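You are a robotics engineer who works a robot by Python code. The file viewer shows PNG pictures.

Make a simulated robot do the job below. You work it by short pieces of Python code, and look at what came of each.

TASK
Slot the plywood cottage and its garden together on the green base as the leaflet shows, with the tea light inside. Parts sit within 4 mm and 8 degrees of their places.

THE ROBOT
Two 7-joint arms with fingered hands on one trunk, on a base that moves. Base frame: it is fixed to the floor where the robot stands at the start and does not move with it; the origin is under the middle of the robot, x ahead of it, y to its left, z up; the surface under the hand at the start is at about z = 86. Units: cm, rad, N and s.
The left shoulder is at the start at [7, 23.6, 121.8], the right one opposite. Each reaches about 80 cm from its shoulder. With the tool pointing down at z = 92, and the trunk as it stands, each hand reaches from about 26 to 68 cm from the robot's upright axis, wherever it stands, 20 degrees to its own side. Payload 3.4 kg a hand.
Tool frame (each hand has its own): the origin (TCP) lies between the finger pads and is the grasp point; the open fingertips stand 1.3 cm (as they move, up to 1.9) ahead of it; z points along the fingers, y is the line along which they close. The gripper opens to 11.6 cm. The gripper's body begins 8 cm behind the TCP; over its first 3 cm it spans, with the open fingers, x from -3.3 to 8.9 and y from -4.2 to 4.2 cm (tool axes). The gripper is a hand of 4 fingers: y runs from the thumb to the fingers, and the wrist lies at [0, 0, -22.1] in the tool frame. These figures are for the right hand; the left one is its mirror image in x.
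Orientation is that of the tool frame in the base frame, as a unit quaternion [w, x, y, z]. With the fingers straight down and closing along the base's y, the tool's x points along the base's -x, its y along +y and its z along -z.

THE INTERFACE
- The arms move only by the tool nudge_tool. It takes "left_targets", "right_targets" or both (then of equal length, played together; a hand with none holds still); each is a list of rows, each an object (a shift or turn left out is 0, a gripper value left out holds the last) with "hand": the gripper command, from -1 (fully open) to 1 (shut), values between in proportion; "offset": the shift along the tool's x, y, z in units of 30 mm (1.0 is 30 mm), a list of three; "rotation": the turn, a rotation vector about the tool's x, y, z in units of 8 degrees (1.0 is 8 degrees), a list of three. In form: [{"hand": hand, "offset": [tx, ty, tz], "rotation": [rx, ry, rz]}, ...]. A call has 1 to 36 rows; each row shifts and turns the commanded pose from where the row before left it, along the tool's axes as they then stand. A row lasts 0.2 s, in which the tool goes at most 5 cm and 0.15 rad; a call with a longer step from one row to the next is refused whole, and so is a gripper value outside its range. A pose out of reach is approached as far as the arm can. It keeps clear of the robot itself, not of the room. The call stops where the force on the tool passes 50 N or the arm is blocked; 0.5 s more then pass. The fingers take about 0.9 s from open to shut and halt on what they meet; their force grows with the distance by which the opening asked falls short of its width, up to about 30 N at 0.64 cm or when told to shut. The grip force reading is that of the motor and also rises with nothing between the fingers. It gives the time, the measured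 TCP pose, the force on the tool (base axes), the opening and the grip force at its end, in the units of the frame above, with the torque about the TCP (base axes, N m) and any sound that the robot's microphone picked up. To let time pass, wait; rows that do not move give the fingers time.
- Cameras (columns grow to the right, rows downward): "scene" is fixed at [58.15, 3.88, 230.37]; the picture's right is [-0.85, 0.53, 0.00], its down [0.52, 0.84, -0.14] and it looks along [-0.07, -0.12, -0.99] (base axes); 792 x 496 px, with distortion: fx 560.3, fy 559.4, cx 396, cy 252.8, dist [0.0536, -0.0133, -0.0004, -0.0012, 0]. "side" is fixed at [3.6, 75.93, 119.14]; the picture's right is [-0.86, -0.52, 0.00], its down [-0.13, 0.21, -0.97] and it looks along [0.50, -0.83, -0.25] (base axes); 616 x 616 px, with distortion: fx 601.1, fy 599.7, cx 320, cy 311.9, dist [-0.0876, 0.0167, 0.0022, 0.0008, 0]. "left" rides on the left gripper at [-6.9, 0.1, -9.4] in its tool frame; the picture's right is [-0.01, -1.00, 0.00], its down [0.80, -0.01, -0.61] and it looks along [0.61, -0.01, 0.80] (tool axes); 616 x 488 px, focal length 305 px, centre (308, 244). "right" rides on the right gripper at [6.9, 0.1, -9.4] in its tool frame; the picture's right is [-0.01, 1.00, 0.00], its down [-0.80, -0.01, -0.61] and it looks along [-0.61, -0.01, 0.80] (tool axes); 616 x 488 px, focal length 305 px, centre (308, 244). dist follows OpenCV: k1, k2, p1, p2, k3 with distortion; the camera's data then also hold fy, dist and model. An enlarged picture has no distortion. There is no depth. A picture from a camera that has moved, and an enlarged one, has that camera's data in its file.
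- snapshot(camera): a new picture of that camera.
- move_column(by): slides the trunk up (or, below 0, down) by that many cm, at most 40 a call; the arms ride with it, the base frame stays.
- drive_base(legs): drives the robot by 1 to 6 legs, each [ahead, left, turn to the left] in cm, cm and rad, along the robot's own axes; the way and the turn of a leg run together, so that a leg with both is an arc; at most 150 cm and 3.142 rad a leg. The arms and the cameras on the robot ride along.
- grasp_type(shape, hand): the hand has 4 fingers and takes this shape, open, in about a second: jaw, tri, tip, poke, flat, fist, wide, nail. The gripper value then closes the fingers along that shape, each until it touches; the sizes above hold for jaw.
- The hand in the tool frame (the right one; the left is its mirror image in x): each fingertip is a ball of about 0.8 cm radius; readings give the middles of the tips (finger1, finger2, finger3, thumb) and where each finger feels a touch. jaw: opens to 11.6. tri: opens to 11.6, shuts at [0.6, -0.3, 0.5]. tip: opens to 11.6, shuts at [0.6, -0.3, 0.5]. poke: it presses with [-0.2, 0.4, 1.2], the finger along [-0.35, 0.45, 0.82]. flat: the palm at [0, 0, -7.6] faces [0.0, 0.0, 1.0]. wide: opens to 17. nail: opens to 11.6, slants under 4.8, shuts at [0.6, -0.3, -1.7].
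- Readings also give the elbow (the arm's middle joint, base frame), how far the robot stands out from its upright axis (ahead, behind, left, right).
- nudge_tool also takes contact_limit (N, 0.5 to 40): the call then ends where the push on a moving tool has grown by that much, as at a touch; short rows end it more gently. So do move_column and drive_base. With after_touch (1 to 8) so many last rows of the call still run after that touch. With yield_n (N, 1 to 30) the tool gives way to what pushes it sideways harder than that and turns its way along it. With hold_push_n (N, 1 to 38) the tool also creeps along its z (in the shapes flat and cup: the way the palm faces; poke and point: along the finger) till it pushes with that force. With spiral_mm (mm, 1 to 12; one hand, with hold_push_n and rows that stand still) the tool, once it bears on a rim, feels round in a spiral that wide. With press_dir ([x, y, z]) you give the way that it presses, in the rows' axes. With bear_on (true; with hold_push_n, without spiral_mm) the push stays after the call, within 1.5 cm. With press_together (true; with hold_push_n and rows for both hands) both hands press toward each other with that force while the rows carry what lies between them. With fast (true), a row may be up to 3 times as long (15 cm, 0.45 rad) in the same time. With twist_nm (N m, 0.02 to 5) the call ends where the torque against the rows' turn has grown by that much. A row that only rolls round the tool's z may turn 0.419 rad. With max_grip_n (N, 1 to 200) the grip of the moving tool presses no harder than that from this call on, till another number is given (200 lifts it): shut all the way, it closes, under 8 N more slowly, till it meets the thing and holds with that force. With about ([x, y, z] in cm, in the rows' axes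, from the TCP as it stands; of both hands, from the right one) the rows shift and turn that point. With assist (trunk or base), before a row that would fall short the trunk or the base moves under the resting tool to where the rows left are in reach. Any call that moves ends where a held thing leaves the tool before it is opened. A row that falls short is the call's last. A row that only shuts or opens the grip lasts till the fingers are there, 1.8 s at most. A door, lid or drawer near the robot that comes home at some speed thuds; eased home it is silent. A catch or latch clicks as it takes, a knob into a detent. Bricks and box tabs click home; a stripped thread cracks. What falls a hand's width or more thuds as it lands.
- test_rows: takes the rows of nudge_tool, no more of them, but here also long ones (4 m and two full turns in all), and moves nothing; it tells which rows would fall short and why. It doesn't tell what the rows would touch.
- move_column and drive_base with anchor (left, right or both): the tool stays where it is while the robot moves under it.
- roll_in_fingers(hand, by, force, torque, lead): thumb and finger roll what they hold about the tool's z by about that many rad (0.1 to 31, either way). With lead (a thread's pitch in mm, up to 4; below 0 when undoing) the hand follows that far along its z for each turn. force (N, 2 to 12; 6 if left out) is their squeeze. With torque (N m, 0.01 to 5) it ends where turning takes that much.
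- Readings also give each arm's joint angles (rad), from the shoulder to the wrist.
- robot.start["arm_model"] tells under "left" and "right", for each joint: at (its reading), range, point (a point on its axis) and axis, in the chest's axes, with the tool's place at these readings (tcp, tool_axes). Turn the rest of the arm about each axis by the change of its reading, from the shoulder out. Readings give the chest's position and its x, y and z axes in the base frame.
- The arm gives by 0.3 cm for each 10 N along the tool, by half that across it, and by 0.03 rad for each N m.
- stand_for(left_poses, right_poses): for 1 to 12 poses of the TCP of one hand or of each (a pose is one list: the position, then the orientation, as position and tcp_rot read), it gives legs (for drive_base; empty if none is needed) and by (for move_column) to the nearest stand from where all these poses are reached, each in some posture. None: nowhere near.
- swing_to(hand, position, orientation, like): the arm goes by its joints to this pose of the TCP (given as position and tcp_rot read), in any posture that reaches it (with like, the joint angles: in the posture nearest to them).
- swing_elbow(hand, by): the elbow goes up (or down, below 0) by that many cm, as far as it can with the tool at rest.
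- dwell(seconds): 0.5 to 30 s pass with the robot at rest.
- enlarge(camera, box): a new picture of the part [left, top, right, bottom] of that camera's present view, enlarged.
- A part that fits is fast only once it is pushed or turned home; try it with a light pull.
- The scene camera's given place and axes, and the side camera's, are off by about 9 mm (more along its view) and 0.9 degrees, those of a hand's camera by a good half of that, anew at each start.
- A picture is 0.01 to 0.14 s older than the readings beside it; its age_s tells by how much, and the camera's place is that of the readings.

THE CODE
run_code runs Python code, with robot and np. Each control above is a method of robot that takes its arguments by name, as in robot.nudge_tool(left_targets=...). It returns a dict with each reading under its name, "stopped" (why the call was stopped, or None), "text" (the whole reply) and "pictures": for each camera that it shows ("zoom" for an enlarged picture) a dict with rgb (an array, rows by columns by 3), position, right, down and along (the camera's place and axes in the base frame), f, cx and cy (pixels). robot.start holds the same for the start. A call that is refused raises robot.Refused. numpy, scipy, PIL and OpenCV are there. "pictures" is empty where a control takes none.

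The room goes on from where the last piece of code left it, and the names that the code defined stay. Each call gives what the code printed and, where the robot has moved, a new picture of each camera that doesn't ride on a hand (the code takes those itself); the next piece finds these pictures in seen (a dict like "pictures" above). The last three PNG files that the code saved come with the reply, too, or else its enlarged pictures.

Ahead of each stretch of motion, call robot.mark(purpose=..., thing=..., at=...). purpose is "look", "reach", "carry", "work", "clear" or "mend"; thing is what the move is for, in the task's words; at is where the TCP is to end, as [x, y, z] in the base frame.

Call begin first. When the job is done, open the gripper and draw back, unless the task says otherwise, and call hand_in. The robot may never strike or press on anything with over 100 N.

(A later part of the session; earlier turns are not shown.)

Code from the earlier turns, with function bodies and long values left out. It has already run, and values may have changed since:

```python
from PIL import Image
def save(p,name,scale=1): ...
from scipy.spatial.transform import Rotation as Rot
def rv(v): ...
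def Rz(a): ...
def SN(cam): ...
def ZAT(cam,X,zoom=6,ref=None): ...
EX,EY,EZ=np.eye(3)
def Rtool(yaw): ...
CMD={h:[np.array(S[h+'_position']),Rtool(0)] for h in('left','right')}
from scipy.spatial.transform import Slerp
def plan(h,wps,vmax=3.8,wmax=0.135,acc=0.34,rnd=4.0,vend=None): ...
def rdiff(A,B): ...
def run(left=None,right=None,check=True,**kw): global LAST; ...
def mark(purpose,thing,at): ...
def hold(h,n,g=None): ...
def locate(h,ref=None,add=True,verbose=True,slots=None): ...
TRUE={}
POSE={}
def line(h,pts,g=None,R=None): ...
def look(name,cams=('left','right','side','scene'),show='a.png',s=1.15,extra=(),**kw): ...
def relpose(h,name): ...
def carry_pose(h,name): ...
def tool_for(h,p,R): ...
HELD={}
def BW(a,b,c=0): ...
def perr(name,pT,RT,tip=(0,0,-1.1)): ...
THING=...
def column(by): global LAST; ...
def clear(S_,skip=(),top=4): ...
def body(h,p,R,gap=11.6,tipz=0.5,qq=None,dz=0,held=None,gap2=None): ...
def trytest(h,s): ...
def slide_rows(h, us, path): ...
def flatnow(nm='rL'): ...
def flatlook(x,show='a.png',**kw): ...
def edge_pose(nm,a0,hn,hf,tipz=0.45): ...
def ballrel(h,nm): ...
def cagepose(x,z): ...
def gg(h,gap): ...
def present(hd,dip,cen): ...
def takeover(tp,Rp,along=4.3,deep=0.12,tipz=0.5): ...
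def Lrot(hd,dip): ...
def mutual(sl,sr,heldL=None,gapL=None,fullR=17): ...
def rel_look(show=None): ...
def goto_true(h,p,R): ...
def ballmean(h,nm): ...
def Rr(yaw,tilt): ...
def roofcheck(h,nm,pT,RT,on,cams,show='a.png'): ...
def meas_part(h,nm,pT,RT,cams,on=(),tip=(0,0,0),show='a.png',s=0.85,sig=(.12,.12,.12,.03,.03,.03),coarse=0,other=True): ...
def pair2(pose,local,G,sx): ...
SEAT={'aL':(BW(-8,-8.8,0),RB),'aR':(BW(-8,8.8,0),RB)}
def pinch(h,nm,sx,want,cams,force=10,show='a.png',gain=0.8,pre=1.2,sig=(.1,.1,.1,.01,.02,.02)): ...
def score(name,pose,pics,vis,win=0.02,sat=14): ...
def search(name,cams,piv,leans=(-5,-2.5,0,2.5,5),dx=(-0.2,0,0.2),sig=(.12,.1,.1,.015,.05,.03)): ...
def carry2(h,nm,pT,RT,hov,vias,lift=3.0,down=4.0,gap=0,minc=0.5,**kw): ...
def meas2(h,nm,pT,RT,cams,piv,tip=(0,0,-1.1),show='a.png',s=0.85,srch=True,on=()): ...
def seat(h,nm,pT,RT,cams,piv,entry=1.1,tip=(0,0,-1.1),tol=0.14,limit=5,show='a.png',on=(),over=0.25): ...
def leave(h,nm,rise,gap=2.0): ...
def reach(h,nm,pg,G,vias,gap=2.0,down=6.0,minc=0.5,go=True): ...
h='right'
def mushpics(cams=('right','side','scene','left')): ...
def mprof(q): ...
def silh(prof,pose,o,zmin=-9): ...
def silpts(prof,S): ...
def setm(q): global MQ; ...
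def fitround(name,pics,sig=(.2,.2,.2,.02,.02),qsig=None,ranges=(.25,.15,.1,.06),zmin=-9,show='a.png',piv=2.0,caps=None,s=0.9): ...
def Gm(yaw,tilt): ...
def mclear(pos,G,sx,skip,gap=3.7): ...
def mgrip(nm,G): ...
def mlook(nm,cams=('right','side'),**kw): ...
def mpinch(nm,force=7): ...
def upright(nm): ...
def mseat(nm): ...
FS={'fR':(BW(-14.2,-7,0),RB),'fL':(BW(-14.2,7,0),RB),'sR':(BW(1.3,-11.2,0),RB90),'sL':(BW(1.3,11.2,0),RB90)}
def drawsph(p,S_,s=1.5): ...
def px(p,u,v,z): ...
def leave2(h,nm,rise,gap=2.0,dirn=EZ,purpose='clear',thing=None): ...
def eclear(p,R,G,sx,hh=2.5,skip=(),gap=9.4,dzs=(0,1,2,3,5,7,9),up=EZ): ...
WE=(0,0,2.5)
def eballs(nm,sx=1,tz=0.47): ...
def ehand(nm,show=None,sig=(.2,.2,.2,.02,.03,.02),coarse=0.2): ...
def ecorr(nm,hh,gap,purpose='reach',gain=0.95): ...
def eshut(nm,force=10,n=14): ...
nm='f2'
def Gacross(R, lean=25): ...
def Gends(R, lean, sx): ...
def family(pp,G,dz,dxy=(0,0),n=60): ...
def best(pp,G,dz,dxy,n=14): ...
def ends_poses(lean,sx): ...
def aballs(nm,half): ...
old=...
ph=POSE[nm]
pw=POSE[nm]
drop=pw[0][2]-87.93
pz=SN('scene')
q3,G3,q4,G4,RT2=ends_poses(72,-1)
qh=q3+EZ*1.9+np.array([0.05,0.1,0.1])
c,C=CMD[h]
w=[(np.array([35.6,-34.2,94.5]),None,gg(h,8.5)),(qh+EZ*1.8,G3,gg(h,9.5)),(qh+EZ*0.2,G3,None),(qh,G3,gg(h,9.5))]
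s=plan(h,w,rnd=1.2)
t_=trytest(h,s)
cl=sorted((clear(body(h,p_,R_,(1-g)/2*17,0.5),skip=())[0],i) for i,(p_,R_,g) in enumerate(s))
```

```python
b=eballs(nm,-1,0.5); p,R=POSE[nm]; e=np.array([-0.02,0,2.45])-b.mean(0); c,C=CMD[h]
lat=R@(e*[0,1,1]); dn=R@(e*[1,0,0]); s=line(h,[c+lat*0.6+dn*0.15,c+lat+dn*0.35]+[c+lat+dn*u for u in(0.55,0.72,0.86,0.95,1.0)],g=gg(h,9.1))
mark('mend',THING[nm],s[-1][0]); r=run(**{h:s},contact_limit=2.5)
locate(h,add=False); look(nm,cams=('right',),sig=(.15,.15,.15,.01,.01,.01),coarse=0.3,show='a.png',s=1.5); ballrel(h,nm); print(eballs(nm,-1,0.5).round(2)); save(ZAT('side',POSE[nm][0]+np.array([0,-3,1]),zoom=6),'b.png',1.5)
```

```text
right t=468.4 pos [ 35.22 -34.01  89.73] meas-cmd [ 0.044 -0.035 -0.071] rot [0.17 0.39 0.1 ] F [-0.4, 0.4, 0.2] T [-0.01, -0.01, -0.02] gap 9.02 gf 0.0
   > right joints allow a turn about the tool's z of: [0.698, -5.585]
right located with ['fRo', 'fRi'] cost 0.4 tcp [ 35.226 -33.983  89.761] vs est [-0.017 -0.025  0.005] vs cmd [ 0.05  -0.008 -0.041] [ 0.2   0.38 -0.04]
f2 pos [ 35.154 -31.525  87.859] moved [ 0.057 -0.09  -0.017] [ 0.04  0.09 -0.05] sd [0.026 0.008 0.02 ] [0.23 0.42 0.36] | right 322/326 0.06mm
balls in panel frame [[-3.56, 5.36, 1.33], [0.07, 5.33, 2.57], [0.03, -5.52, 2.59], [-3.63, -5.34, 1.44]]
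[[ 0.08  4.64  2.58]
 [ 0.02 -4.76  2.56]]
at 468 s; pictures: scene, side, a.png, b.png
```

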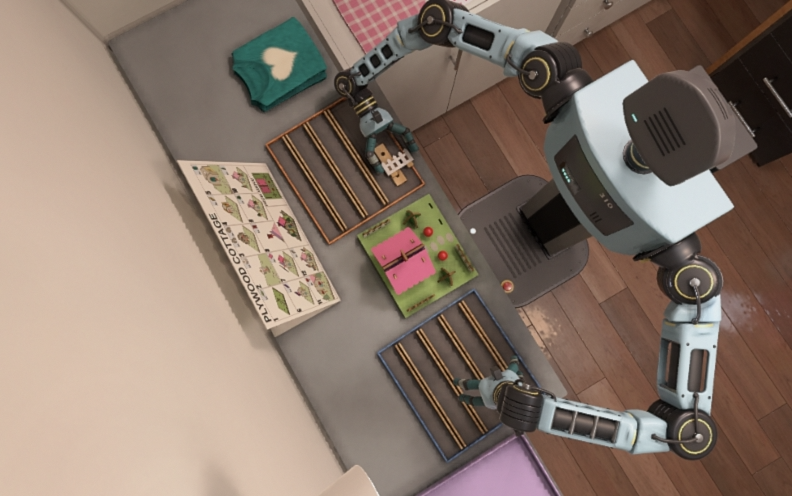

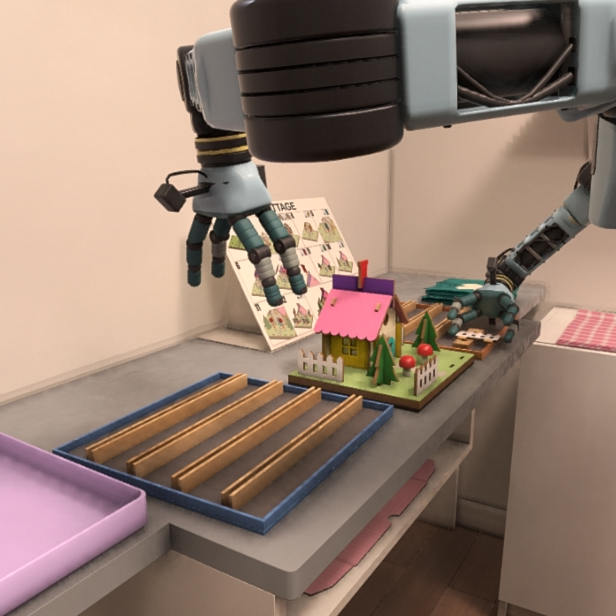

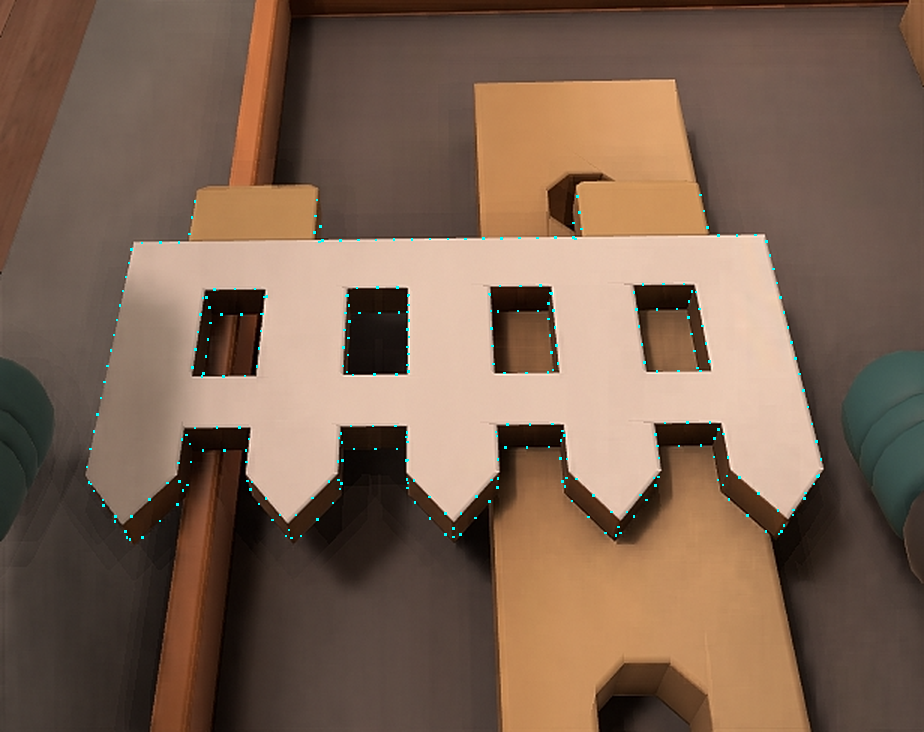

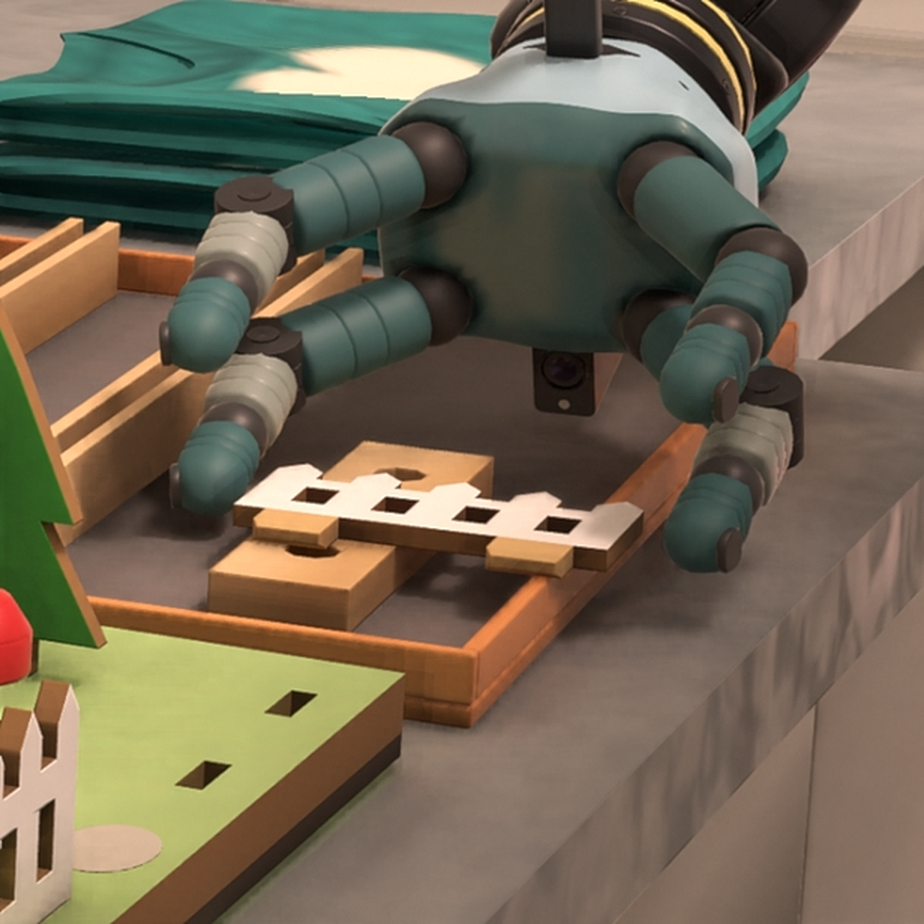

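```python
mark('mend',THING[nm],CMD[h][0]); r=run(**{h:hold(h,16,1.0)},max_grip_n=10)
for _ in range(3):
    if r[h+'_gripper_force']<8.5 or h+'_touch' not in r: r=run(**{h:hold(h,1,1.0)})
print(r[h+'_fingertips']); locate(h,add=False,verbose=False); look(nm,cams=('right',),sig=(.15,.15,.15,.03,.03,.03),coarse=0.3,show='a.png',s=1.5); ballrel(h,nm); HELD[h]=relpose(h,nm); print(POSE[nm][1].round(3))
SEAT[nm]=(FS['fR'][0],RT2); pT,RT=SEAT[nm]; tp,TT=tool_for(h,pT+EZ*1.8,RT); print(tp,TT.round(2)); c,C=CMD[h]
for dz in(0,4,6,8):
    dn=-EZ*dz; seq=[(c+EZ*max(0,5-dz),C,1),(np.array([32.5,-25,95.5])+dn,Slerp([0,1],Rot.from_matrix([C,TT]))(0.7).as_matrix(),1),(tp+EZ*2.5+dn,TT,1),(tp+dn,TT,1),(tp-EZ*2.1+dn,TT,1),(tp-EZ*2.1+dn,Rz(np.radians(-3))@TT,1),(tp-EZ*2.1+dn,Rz(np.radians(3))@TT,1)]; print(dz,trytest(h,seq).split('\n')[0][:260])
```

```text
right t=476.5 pos [ 35.22 -33.99  89.72] meas-cmd [ 0.044 -0.015 -0.081] rot [0.17 0.39 0.1 ] F [0.4, -0.5, 0.8] T [-0.02, -0.03, -0.03] gap 2.23 gf 9.6
   > left_mean force: [-0.04, -0.03, -0.05]
   > right_mean force: [-0.03, 0.02, 0.02]
   > right_touch: [-, [-1.92, 4.09, 0.43], [-1.9, -3.91, 0.51], -]
   > right joints allow a turn about the tool's z of: [0.698, -5.585]
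[[1.92, 0.82, 0.4], [-1.88, 4.66, 0.47], [-1.95, -4.48, 0.55], [1.93, -0.32, 0.4]]
f2 pos [ 35.198 -31.534  87.868] moved [-0.011  0.041  0.012] [ 0.08 -0.06 -0.2 ] sd [0.034 0.01  0.023] [0.38 0.6  0.7 ] | right 206/217 0.05mm
balls in panel frame [[-3.59, 0.73, 1.44], [0.06, 4.55, 2.55], [0.12, -4.59, 2.48], [-3.6, -0.41, 1.44]]
[[-0.012  0.999  0.039]
 [ 0.001  0.039 -0.999]
 [-1.    -0.012 -0.002]]
[ 31.774 -16.295  92.142] [[-0.95  0.    0.31]
 [ 0.    1.    0.  ]
 [-0.31  0.   -0.95]]
0 every row is in reach
4 every row is in reach
6 every row is in reach
8 every row is in reach
at 479 s; pictures: scene, side, a.png
```

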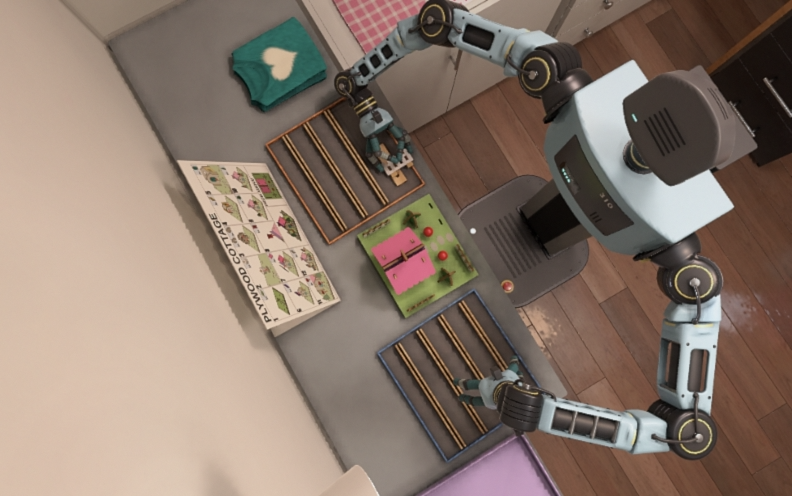

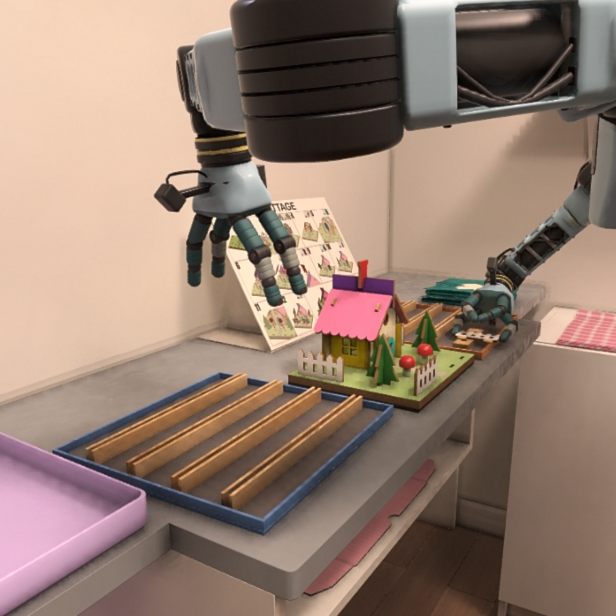

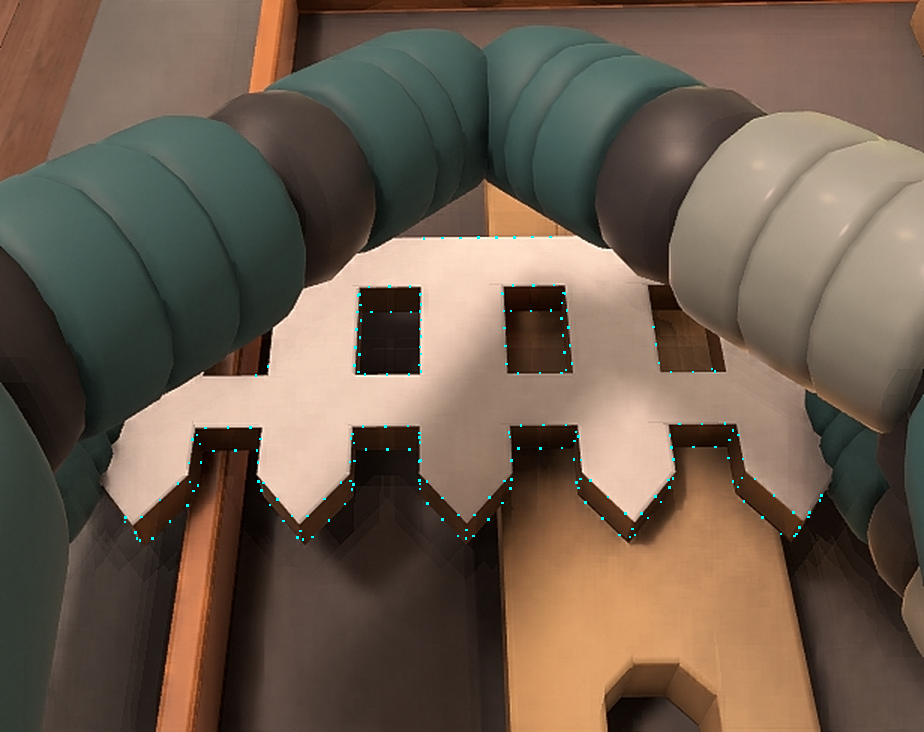

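```python
mark('mend',THING[nm],CMD[h][0]+EZ*5); r=column(5); c,C=CMD[h]
sl=Slerp([0,1],Rot.from_matrix([C,TT])); off=np.array([-1.9,0,0.5])
def wp(pc,u): R_=sl(u).as_matrix(); return (np.array(pc,float)-R_@off,R_,None)
w=[wp((34.6,-29,95),0.55),wp((33.6,-23,95.5),0.92),(tp+EZ*2.3,TT,None),(tp+EZ*0.25,TT,None),(tp,TT,None)]
s=plan(h,w,rnd=2.0,wmax=0.12); t_=trytest(h,s); print(t_[:300])
cl=sorted((clear(body(h,p_,R_,0,0.5,held=nm,gap2=7.6),skip=(nm,))[0],i) for i,(p_,R_,g) in enumerate(s)); print(len(s),cl[:6])
locate(h,add=False); carry_pose(h,nm); old=HELD[h]; look(nm,cams=('right',),sig=(.15,.15,.15,.03,.03,.03),coarse=0,show=None); HELD[h]=relpose(h,nm); print('in-hand change',rdiff(HELD[h][1],old[1]).round(2)); ballrel(h,nm)
if 'every row' in t_ and cl[0][0][0]>0.9 and abs(rdiff(HELD[h][1],old[1])).max()<3:
    THING[nm]='right front fence'; mark('carry',THING[nm],tp); r=run(**{h:s}); old=HELD[h]
    e,a=meas2(h,nm,pT,RT,('right','left','side','scene'),WE,srch=False); print('in-hand change',rdiff(HELD[h][1],old[1]).round(2)); ballrel(h,nm); print(r['right_joint angles'])
```

```text
left t=480.5 pos [ 46.02  23.89 111.69] meas-cmd [ 0.02 -0.11 -0.31] rot [0.07 0.06 0.06] F [-0.3, 0.3, -0.1] T [0.02, 0.05, -0.06] gap 11.95 gf 0.0
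right t=480.5 pos [ 35.28 -34.03  94.68] meas-cmd [ 0.104 -0.055 -0.121] rot [0.17 0.39 0.1 ] F [-0.3, 0.5, 0.1] T [0.0, 0.03, -0.01] gap 2.23 gf 9.4
   > right_touch: [-, [-1.93, 4.11, 0.5], [-1.92, -3.93, 0.48], -]
[0.29, -0.09, 133.97]
every row is in reach
right fingertips at the last pose, as now bent (base frame): [[30.2, -15.5, 91.2], [33.9, -11.7, 92.3], [33.8, -20.8, 92.2], [30.2, -16.6, 91.2]]
23 [((1.09, 'base', 'held'), 22), ((1.45, 'base', 'held'), 21), ((2.53, 'base', 'held'), 20), ((3.52, 'base', 'held'), 19), ((3.87, 'base', 'held'), 18), ((4.08, 'rimRf', 'held'), 13)]
right located with ['fRo', 'fRi'] cost 0.3 tcp [ 35.241 -33.941  94.76 ] vs est [-0.038 -0.008  0.025] vs cmd [ 0.065  0.034 -0.041] [ 0.21  0.32 -0.08]
f2 pos [ 35.222 -31.512  92.848] moved [ 0.02  -0.002 -0.01 ] [ 0.01 -0.47 -0.04] sd [0.035 0.01  0.024] [0.39 0.63 0.7 ] | right 214/218 0.05mm
in-hand change [ 0.   -0.47  0.04]
balls in panel frame [[-3.61, 0.73, 1.48], [0.05, 4.56, 2.56], [0.12, -4.58, 2.49], [-3.62, -0.41, 1.47]]
right t=487.2 pos [ 32.01 -16.2   92.21] meas-cmd [0.236 0.095 0.068] rot [ 0.3   0.39 -0.02] F [0.7, 0.1, 0.1] T [0.03, -0.01, 0.01] gap 2.22 gf 10.0
   > right_touch: [-, [-1.85, 4.12, 0.54], [-1.93, -3.9, 0.51], -]
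   > right joints allow a turn about the tool's z of: [0.175, -6.283]
right located with [] cost 0.0 tcp [ 31.936 -16.207  92.209] vs est [0. 0. 0.] vs cmd [0.162 0.088 0.067] [0.31 0.37 0.07]
f2 pos [ 33.858 -16.101  89.742] moved [ 0.008 -0.007 -0.033] [ 0.09 -0.5   0.13] sd [0.006 0.007 0.008] [0.19 0.21 0.13] | right 214/215 0.05mm left 158/200 0.19mm side 164/165 0.08mm scene 153/164 0.14mm
f2 error (normal, along, up) [0.209 0.105 1.812] deg (roll, lean, yaw) [ 0.41 -0.6   0.15]
in-hand change [-0.12 -0.5  -0.1 ]
balls in panel frame [[-3.61, 0.74, 1.54], [0.06, 4.56, 2.59], [0.06, -4.49, 2.56], [-3.63, -0.4, 1.54]]
[0.639, 1.0, -1.494, 2.321, -2.737, 1.349, 3.009]
at 490 s; pictures: scene, side, a.png
```

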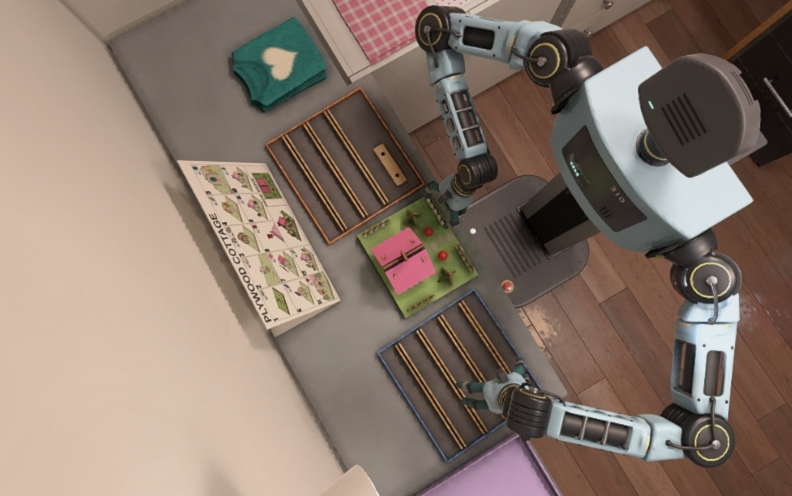

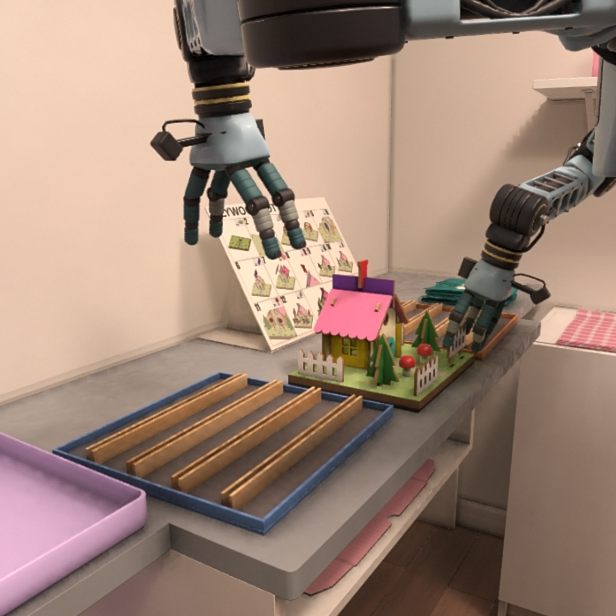

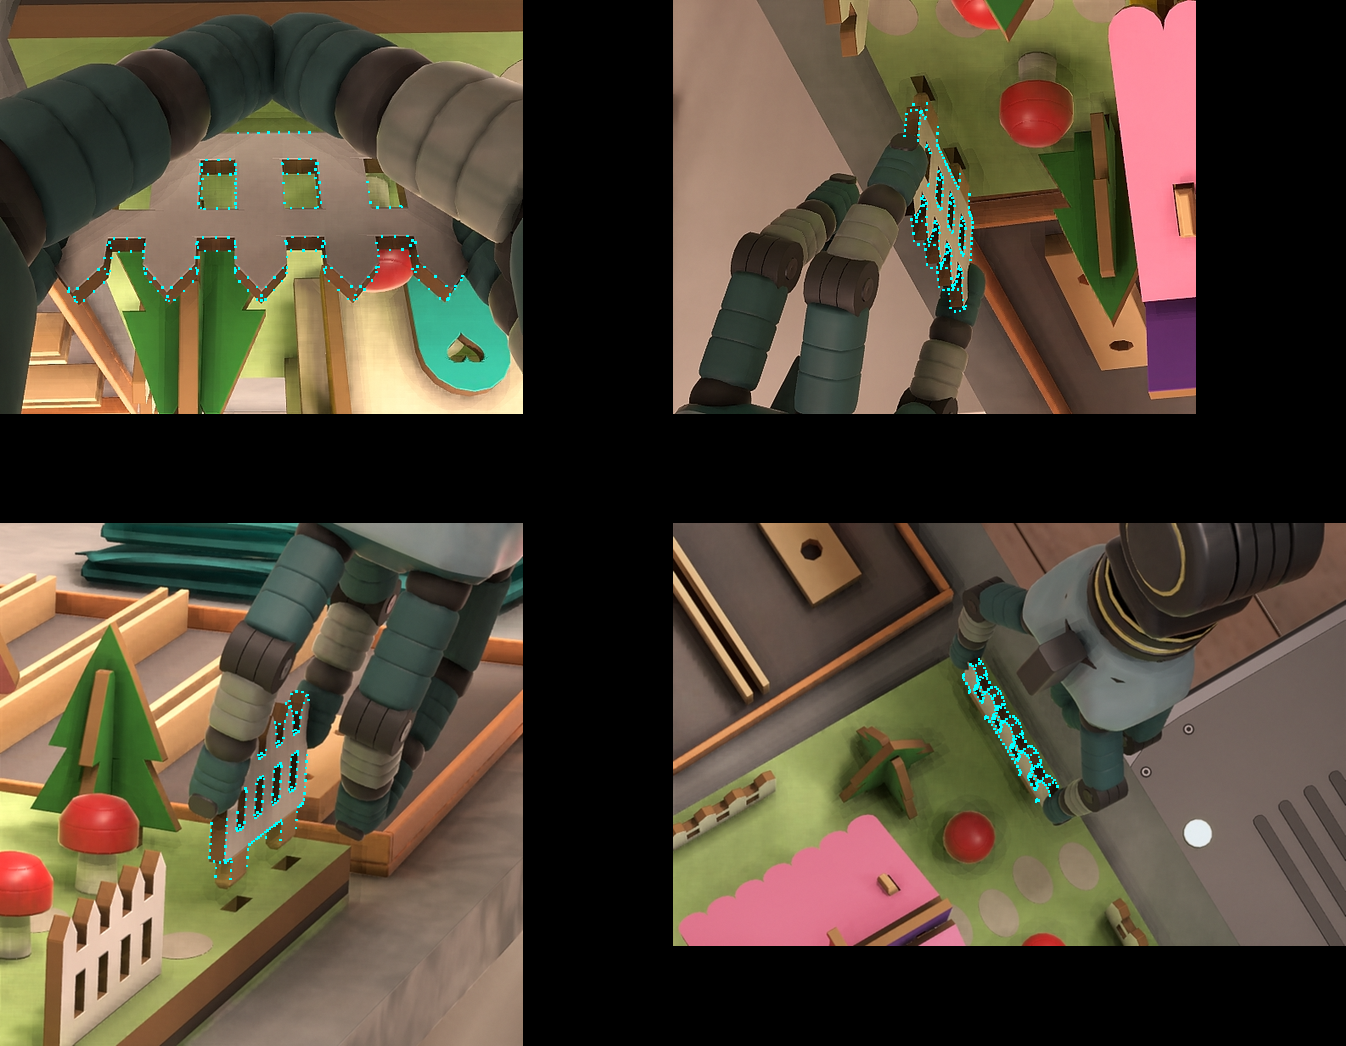

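```python
r=seat(h,nm,pT,RT,('right','left','side'),WE,limit=4); ballrel(h,nm); print(r['right_joint angles'])
t,T=TRUE[h]; print([clear(body(h,t+EZ*dz,T,9.6,0.5),skip=(nm,),top=2) for dz in(0,1,2,4)])
```

```text
right t=491.8 pos [ 31.76 -16.38  91.76] meas-cmd [ 0.158 -0.011  0.059] rot [ 0.2   0.14 -0.3 ] F [-0.4, 0.1, -0.3] T [-0.02, 0.0, -0.01] gap 2.22 gf 10.5
   > right_touch: [-, [-1.88, 4.07, 0.49], [-1.91, -3.94, 0.54], -]
   > right joints allow a turn about the tool's z of: [0.175, -6.283]
right located with [] cost 0.0 tcp [ 31.721 -16.339  91.807] vs est [0. 0. 0.] vs cmd [0.119 0.03  0.107] [ 0.26  0.17 -0.27]
f2 pos [ 33.642 -16.263  89.311] moved [ 0.014  0.005 -0.015] [ 0.01 -0.03 -0.09] sd [0.006 0.008 0.009] [0.22 0.24 0.15] | right 212/215 0.08mm left 164/201 0.25mm side 165/167 0.10mm
f2 error (normal, along, up) [-0.014 -0.067  1.381] deg (roll, lean, yaw) [-0.05 -0.23 -0.42]
right t=496.8 pos [ 31.65 -16.31  90.42] meas-cmd [0.019 0.009 0.343] rot [ 0.31  0.25 -0.23] F [-0.3, -0.5, 1.8] T [0.06, -0.02, -0.02] gap 2.22 gf 9.9
STOPPED: stopped in row 10 (right hand): the force on the tool changed by as much as was asked; the commanded pose now lies on the row's line, as far along as the tool got
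   > right_touch: [-, [-1.98, 4.13, 0.49], [-1.87, -3.89, 0.47], -]
   > right joints allow a turn about the tool's z of: [0.175, -6.283]
   > stopped in row 10 (right hand): the force on the tool changed by as much as was asked; the commanded pose now lies on the row's line, as far along as the tool got
right located with [] cost 0.0 tcp [ 31.686 -16.295  90.429] vs est [0. 0. 0.] vs cmd [0.055 0.024 0.352] [ 0.34  0.28 -0.18]
f2 pos [ 33.637 -16.205  87.995] moved [-0.002 -0.006  0.072] [-0.08 -1.9  -0.28] sd [0.007 0.008 0.011] [0.25 0.31 0.17] | right 213/218 0.10mm left 130/187 0.29mm side 142/149 0.14mm
f2 error (normal, along, up) [-0.023 -0.007  0.065] deg (roll, lean, yaw) [ 0.   -1.8  -0.19]
balls in panel frame [[-3.62, 0.72, 1.61], [0.06, 4.56, 2.54], [0.11, -4.49, 2.49], [-3.63, -0.42, 1.61]]
[0.611, 0.977, -1.504, 2.267, -2.759, 1.321, 3.007]
[[(1.75, 'base', 'distal'), (2.61, 'table', 'distal')], [(2.59, 'base', 'distal'), (3.01, 'mR', 'distal')], [(3.37, 'base', 'distal'), (3.41, 'mR', 'distal')], [(4.57, 'mR', 'distal'), (4.68, 'f4', 'distal')]]
at 499 s; pictures: scene, side, a.png
```

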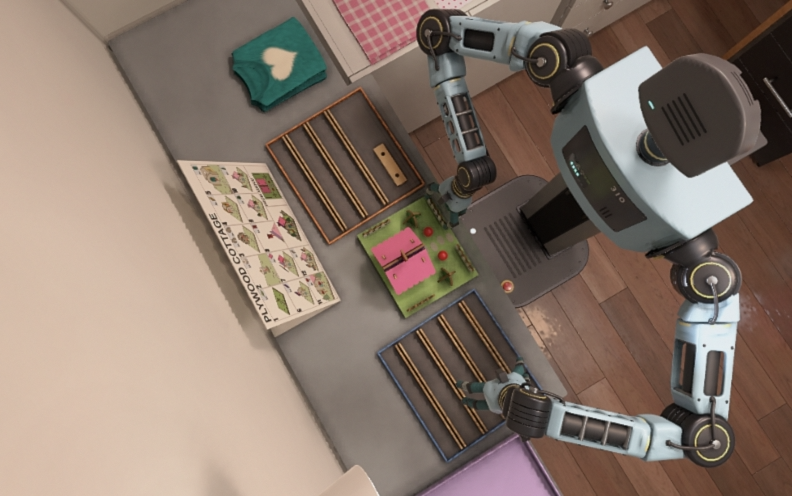

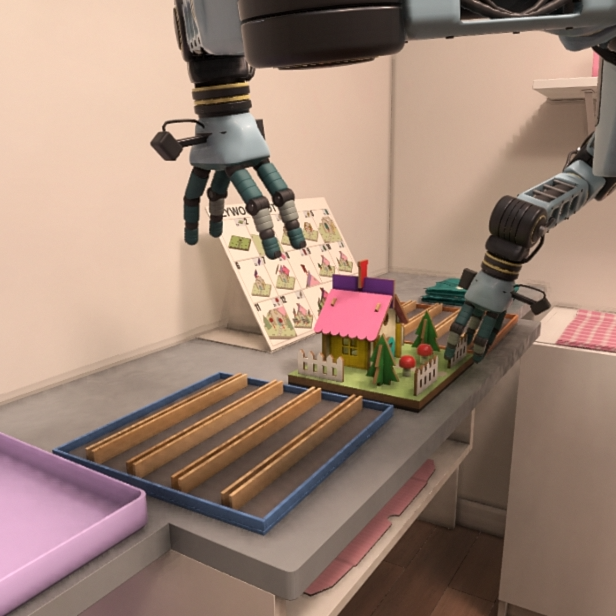

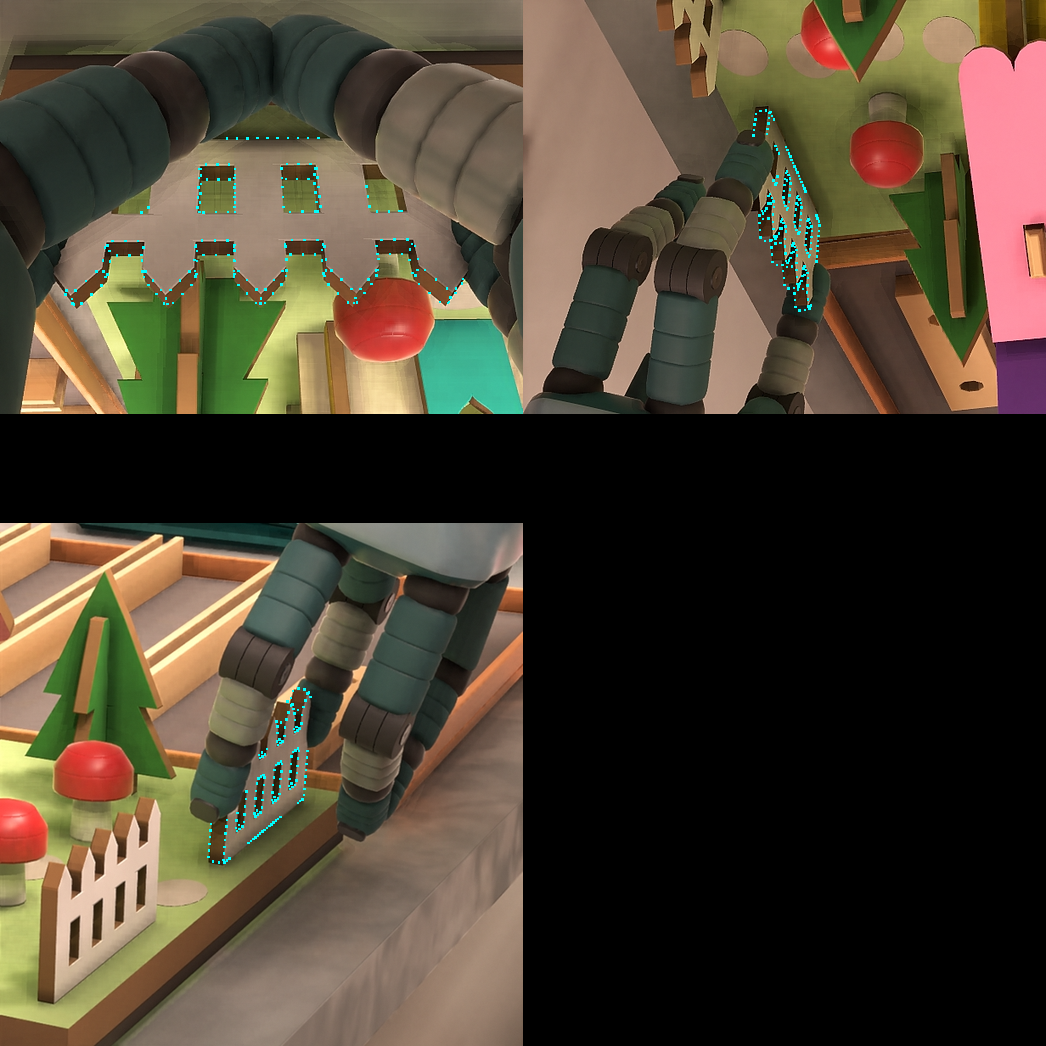

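```python
r=leave2(h,nm,4.5,gap=9.8)
if r is not None:
    locate(h,add=False); locate('left',add=False); look(nm,show='a.png',s=0.85,sig=(.1,.1,.05,.02,.03,.02),coarse=0,ranges=(.12,.08,.05)); perr(nm,*SEAT[nm],tip=(0,0,0)); save(SN('right'),'b.png',1.5)
```

```text
right t=500.2 pos [ 31.66 -16.29  90.33] meas-cmd [-0.026  0.005 -0.063] rot [ 0.31  0.48 -0.23] F [-0.7, 1.1, 0.5] T [-0.02, 0.01, 0.04] gap 9.7 gf 0.1
   > left_mean force: [0.03, 0.15, 0.28]
   > right_mean force: [0.1, -0.18, 1.38]
   > right joints allow a turn about the tool's z of: [0.175, -6.283]
tip gaps [9.54 9.83] 
right t=501.8 pos [ 31.66 -16.35  94.77] meas-cmd [-0.026 -0.055 -0.123] rot [ 0.31  0.48 -0.23] F [-0.1, 0.8, 0.2] T [0.02, -0.01, 0.0] gap 9.67 gf 0.1
   > right joints allow a turn about the tool's z of: [0.349, -6.283]
right located with [] cost 0.0 tcp [ 31.648 -16.334  94.792] vs est [0. 0. 0.] vs cmd [-0.038 -0.039 -0.102] [ 0.35  0.49 -0.17]
left located with [] cost 0.0 tcp [ 46.02   23.924 111.839] vs est [0. 0. 0.] vs cmd [ 0.02  -0.076 -0.161] [0.14 0.1  0.02]
f2 pos [ 33.631 -16.206  87.891] moved [ 0.031 -0.002 -0.104] [0.04 1.62 0.1 ] sd [0.008 0.008 0.012] [0.23 0.3  0.14] | left 184/212 0.24mm right 278/284 0.10mm side 136/187 0.31mm scene 135/150 0.14mm
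f2 error (normal, along, up) [-0.029 -0.008 -0.039] deg (roll, lean, yaw) [ 0.05 -0.17 -0.09]
at 502 s; pictures: scene, side, a.png, b.png
```

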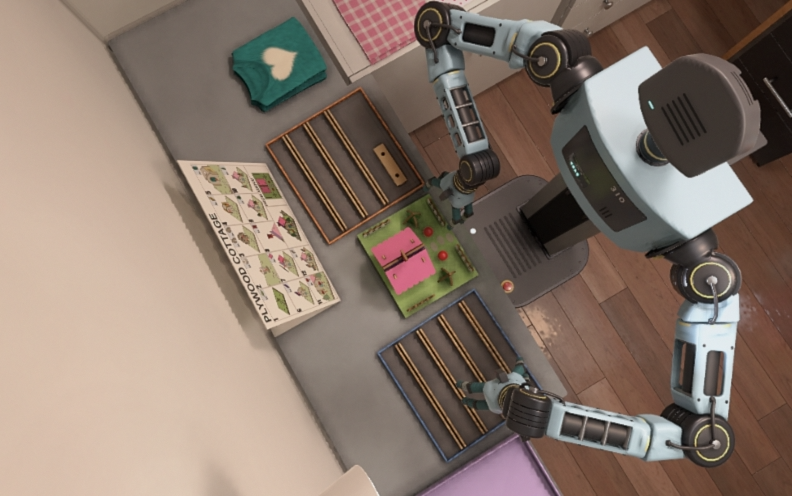

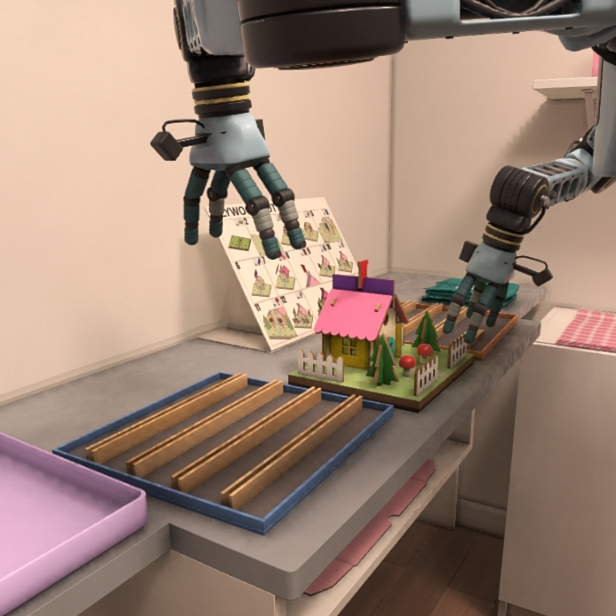

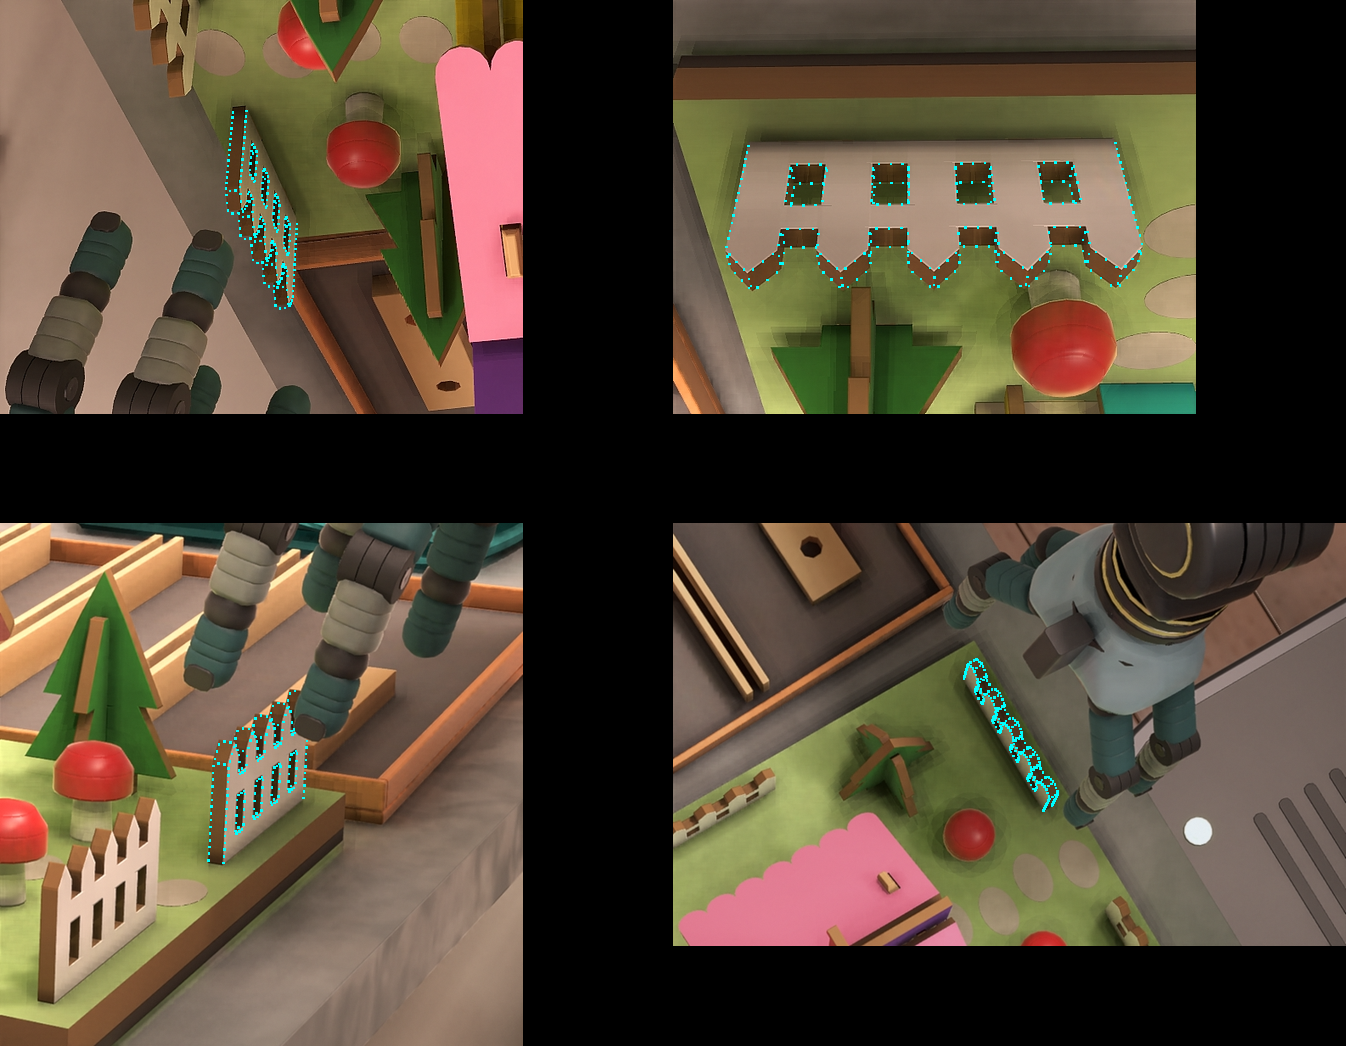

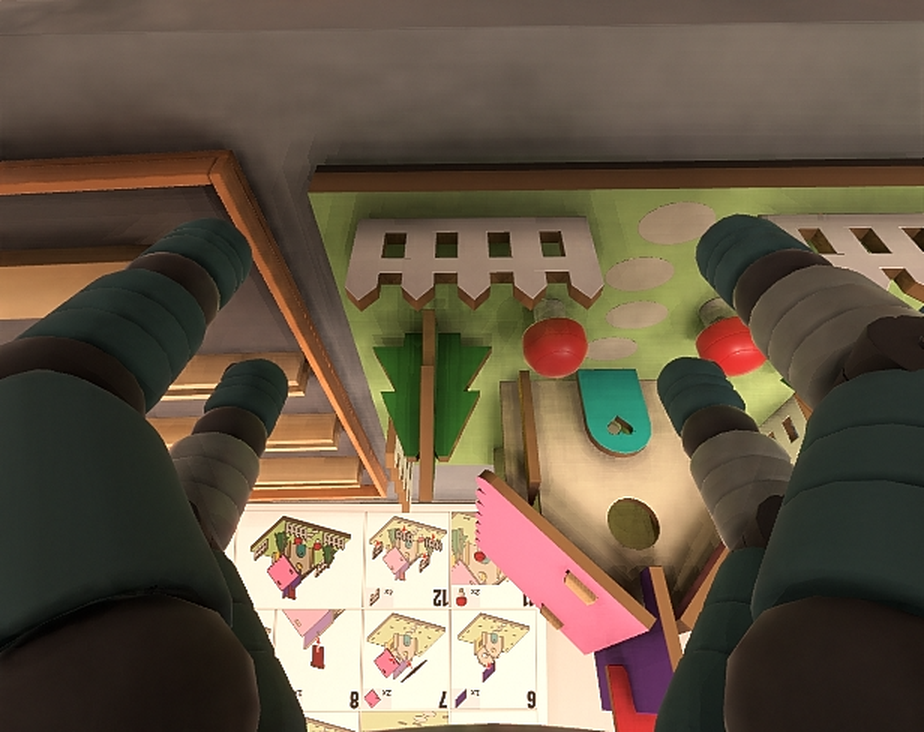

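```python
pe=np.array([43,-41,107.]); Re=Rtool(np.radians(80))@rv(np.radians([0,-12,0])); print(Re[:,2].round(2))
w=[(np.array([32.0,-21,98.5]),None,None),(np.array([36,-32,104.]),None,None),(pe,Re,gg(h,12))]
s=plan(h,w,rnd=4); t_=trytest(h,s); print(t_[:200])
cl=sorted((clear(body(h,p_,R_,(1-g)/2*17,0.5),skip=())[0],i) for i,(p_,R_,g) in enumerate(s)); print(len(s),cl[:4])
if 'every row' in t_ and cl[0][0][0]>1.2:
    mark('clear','cottage',pe); r=run(**{h:s})
    locate(h,add=False); locate('left',add=False)
    save(ZAT('side',BW(-3,0,5),zoom=2.9),'a.png',1.8); save(ZAT('scene',BW(-4,0,3),zoom=4),'b.png',1.6)
    Image.fromarray(ZAT('right',BW(-4,-3,5),zoom=1.6)['rgb'][::-1,::-1]).resize((1108,878),Image.LANCZOS).save('c.png')
```

```text
[ 0.04  0.2  -0.98]
every row is in reach
right fingertips at the last pose, as now bent (base frame): [[37.2, -41.8, 106.0], [37.8, -38.1, 106.8], [49.1, -40.1, 106.7], [48.4, -43.8, 105.8]]
15 [((2.98, 'f2', 'distal'), 0), ((3.43, 'f2', 'distal'), 1), ((4.75, 'f2', 'distal'), 2), ((6.22, 'f2', 'distal'), 3)]
right t=505.3 pos [ 43.06 -41.08 106.73] meas-cmd [ 0.06 -0.08 -0.27] rot [0.24 0.2  0.15] F [0.4, -0.1, -0.3] T [-0.01, -0.01, -0.01] gap 11.98 gf 0.0
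   > right joints allow a turn about the tool's z of: [2.443, -3.316]
right located with [] cost 0.0 tcp [ 43.07  -41.039 106.785] vs est [0. 0. 0.] vs cmd [ 0.07  -0.039 -0.215] [0.25 0.28 0.14]
left located with [] cost 0.0 tcp [ 46.046  23.906 111.981] vs est [0. 0. 0.] vs cmd [ 0.046 -0.094 -0.019] [0.03 0.03 0.04]
at 505 s; pictures: scene, side, a.png, b.png, c.png
```

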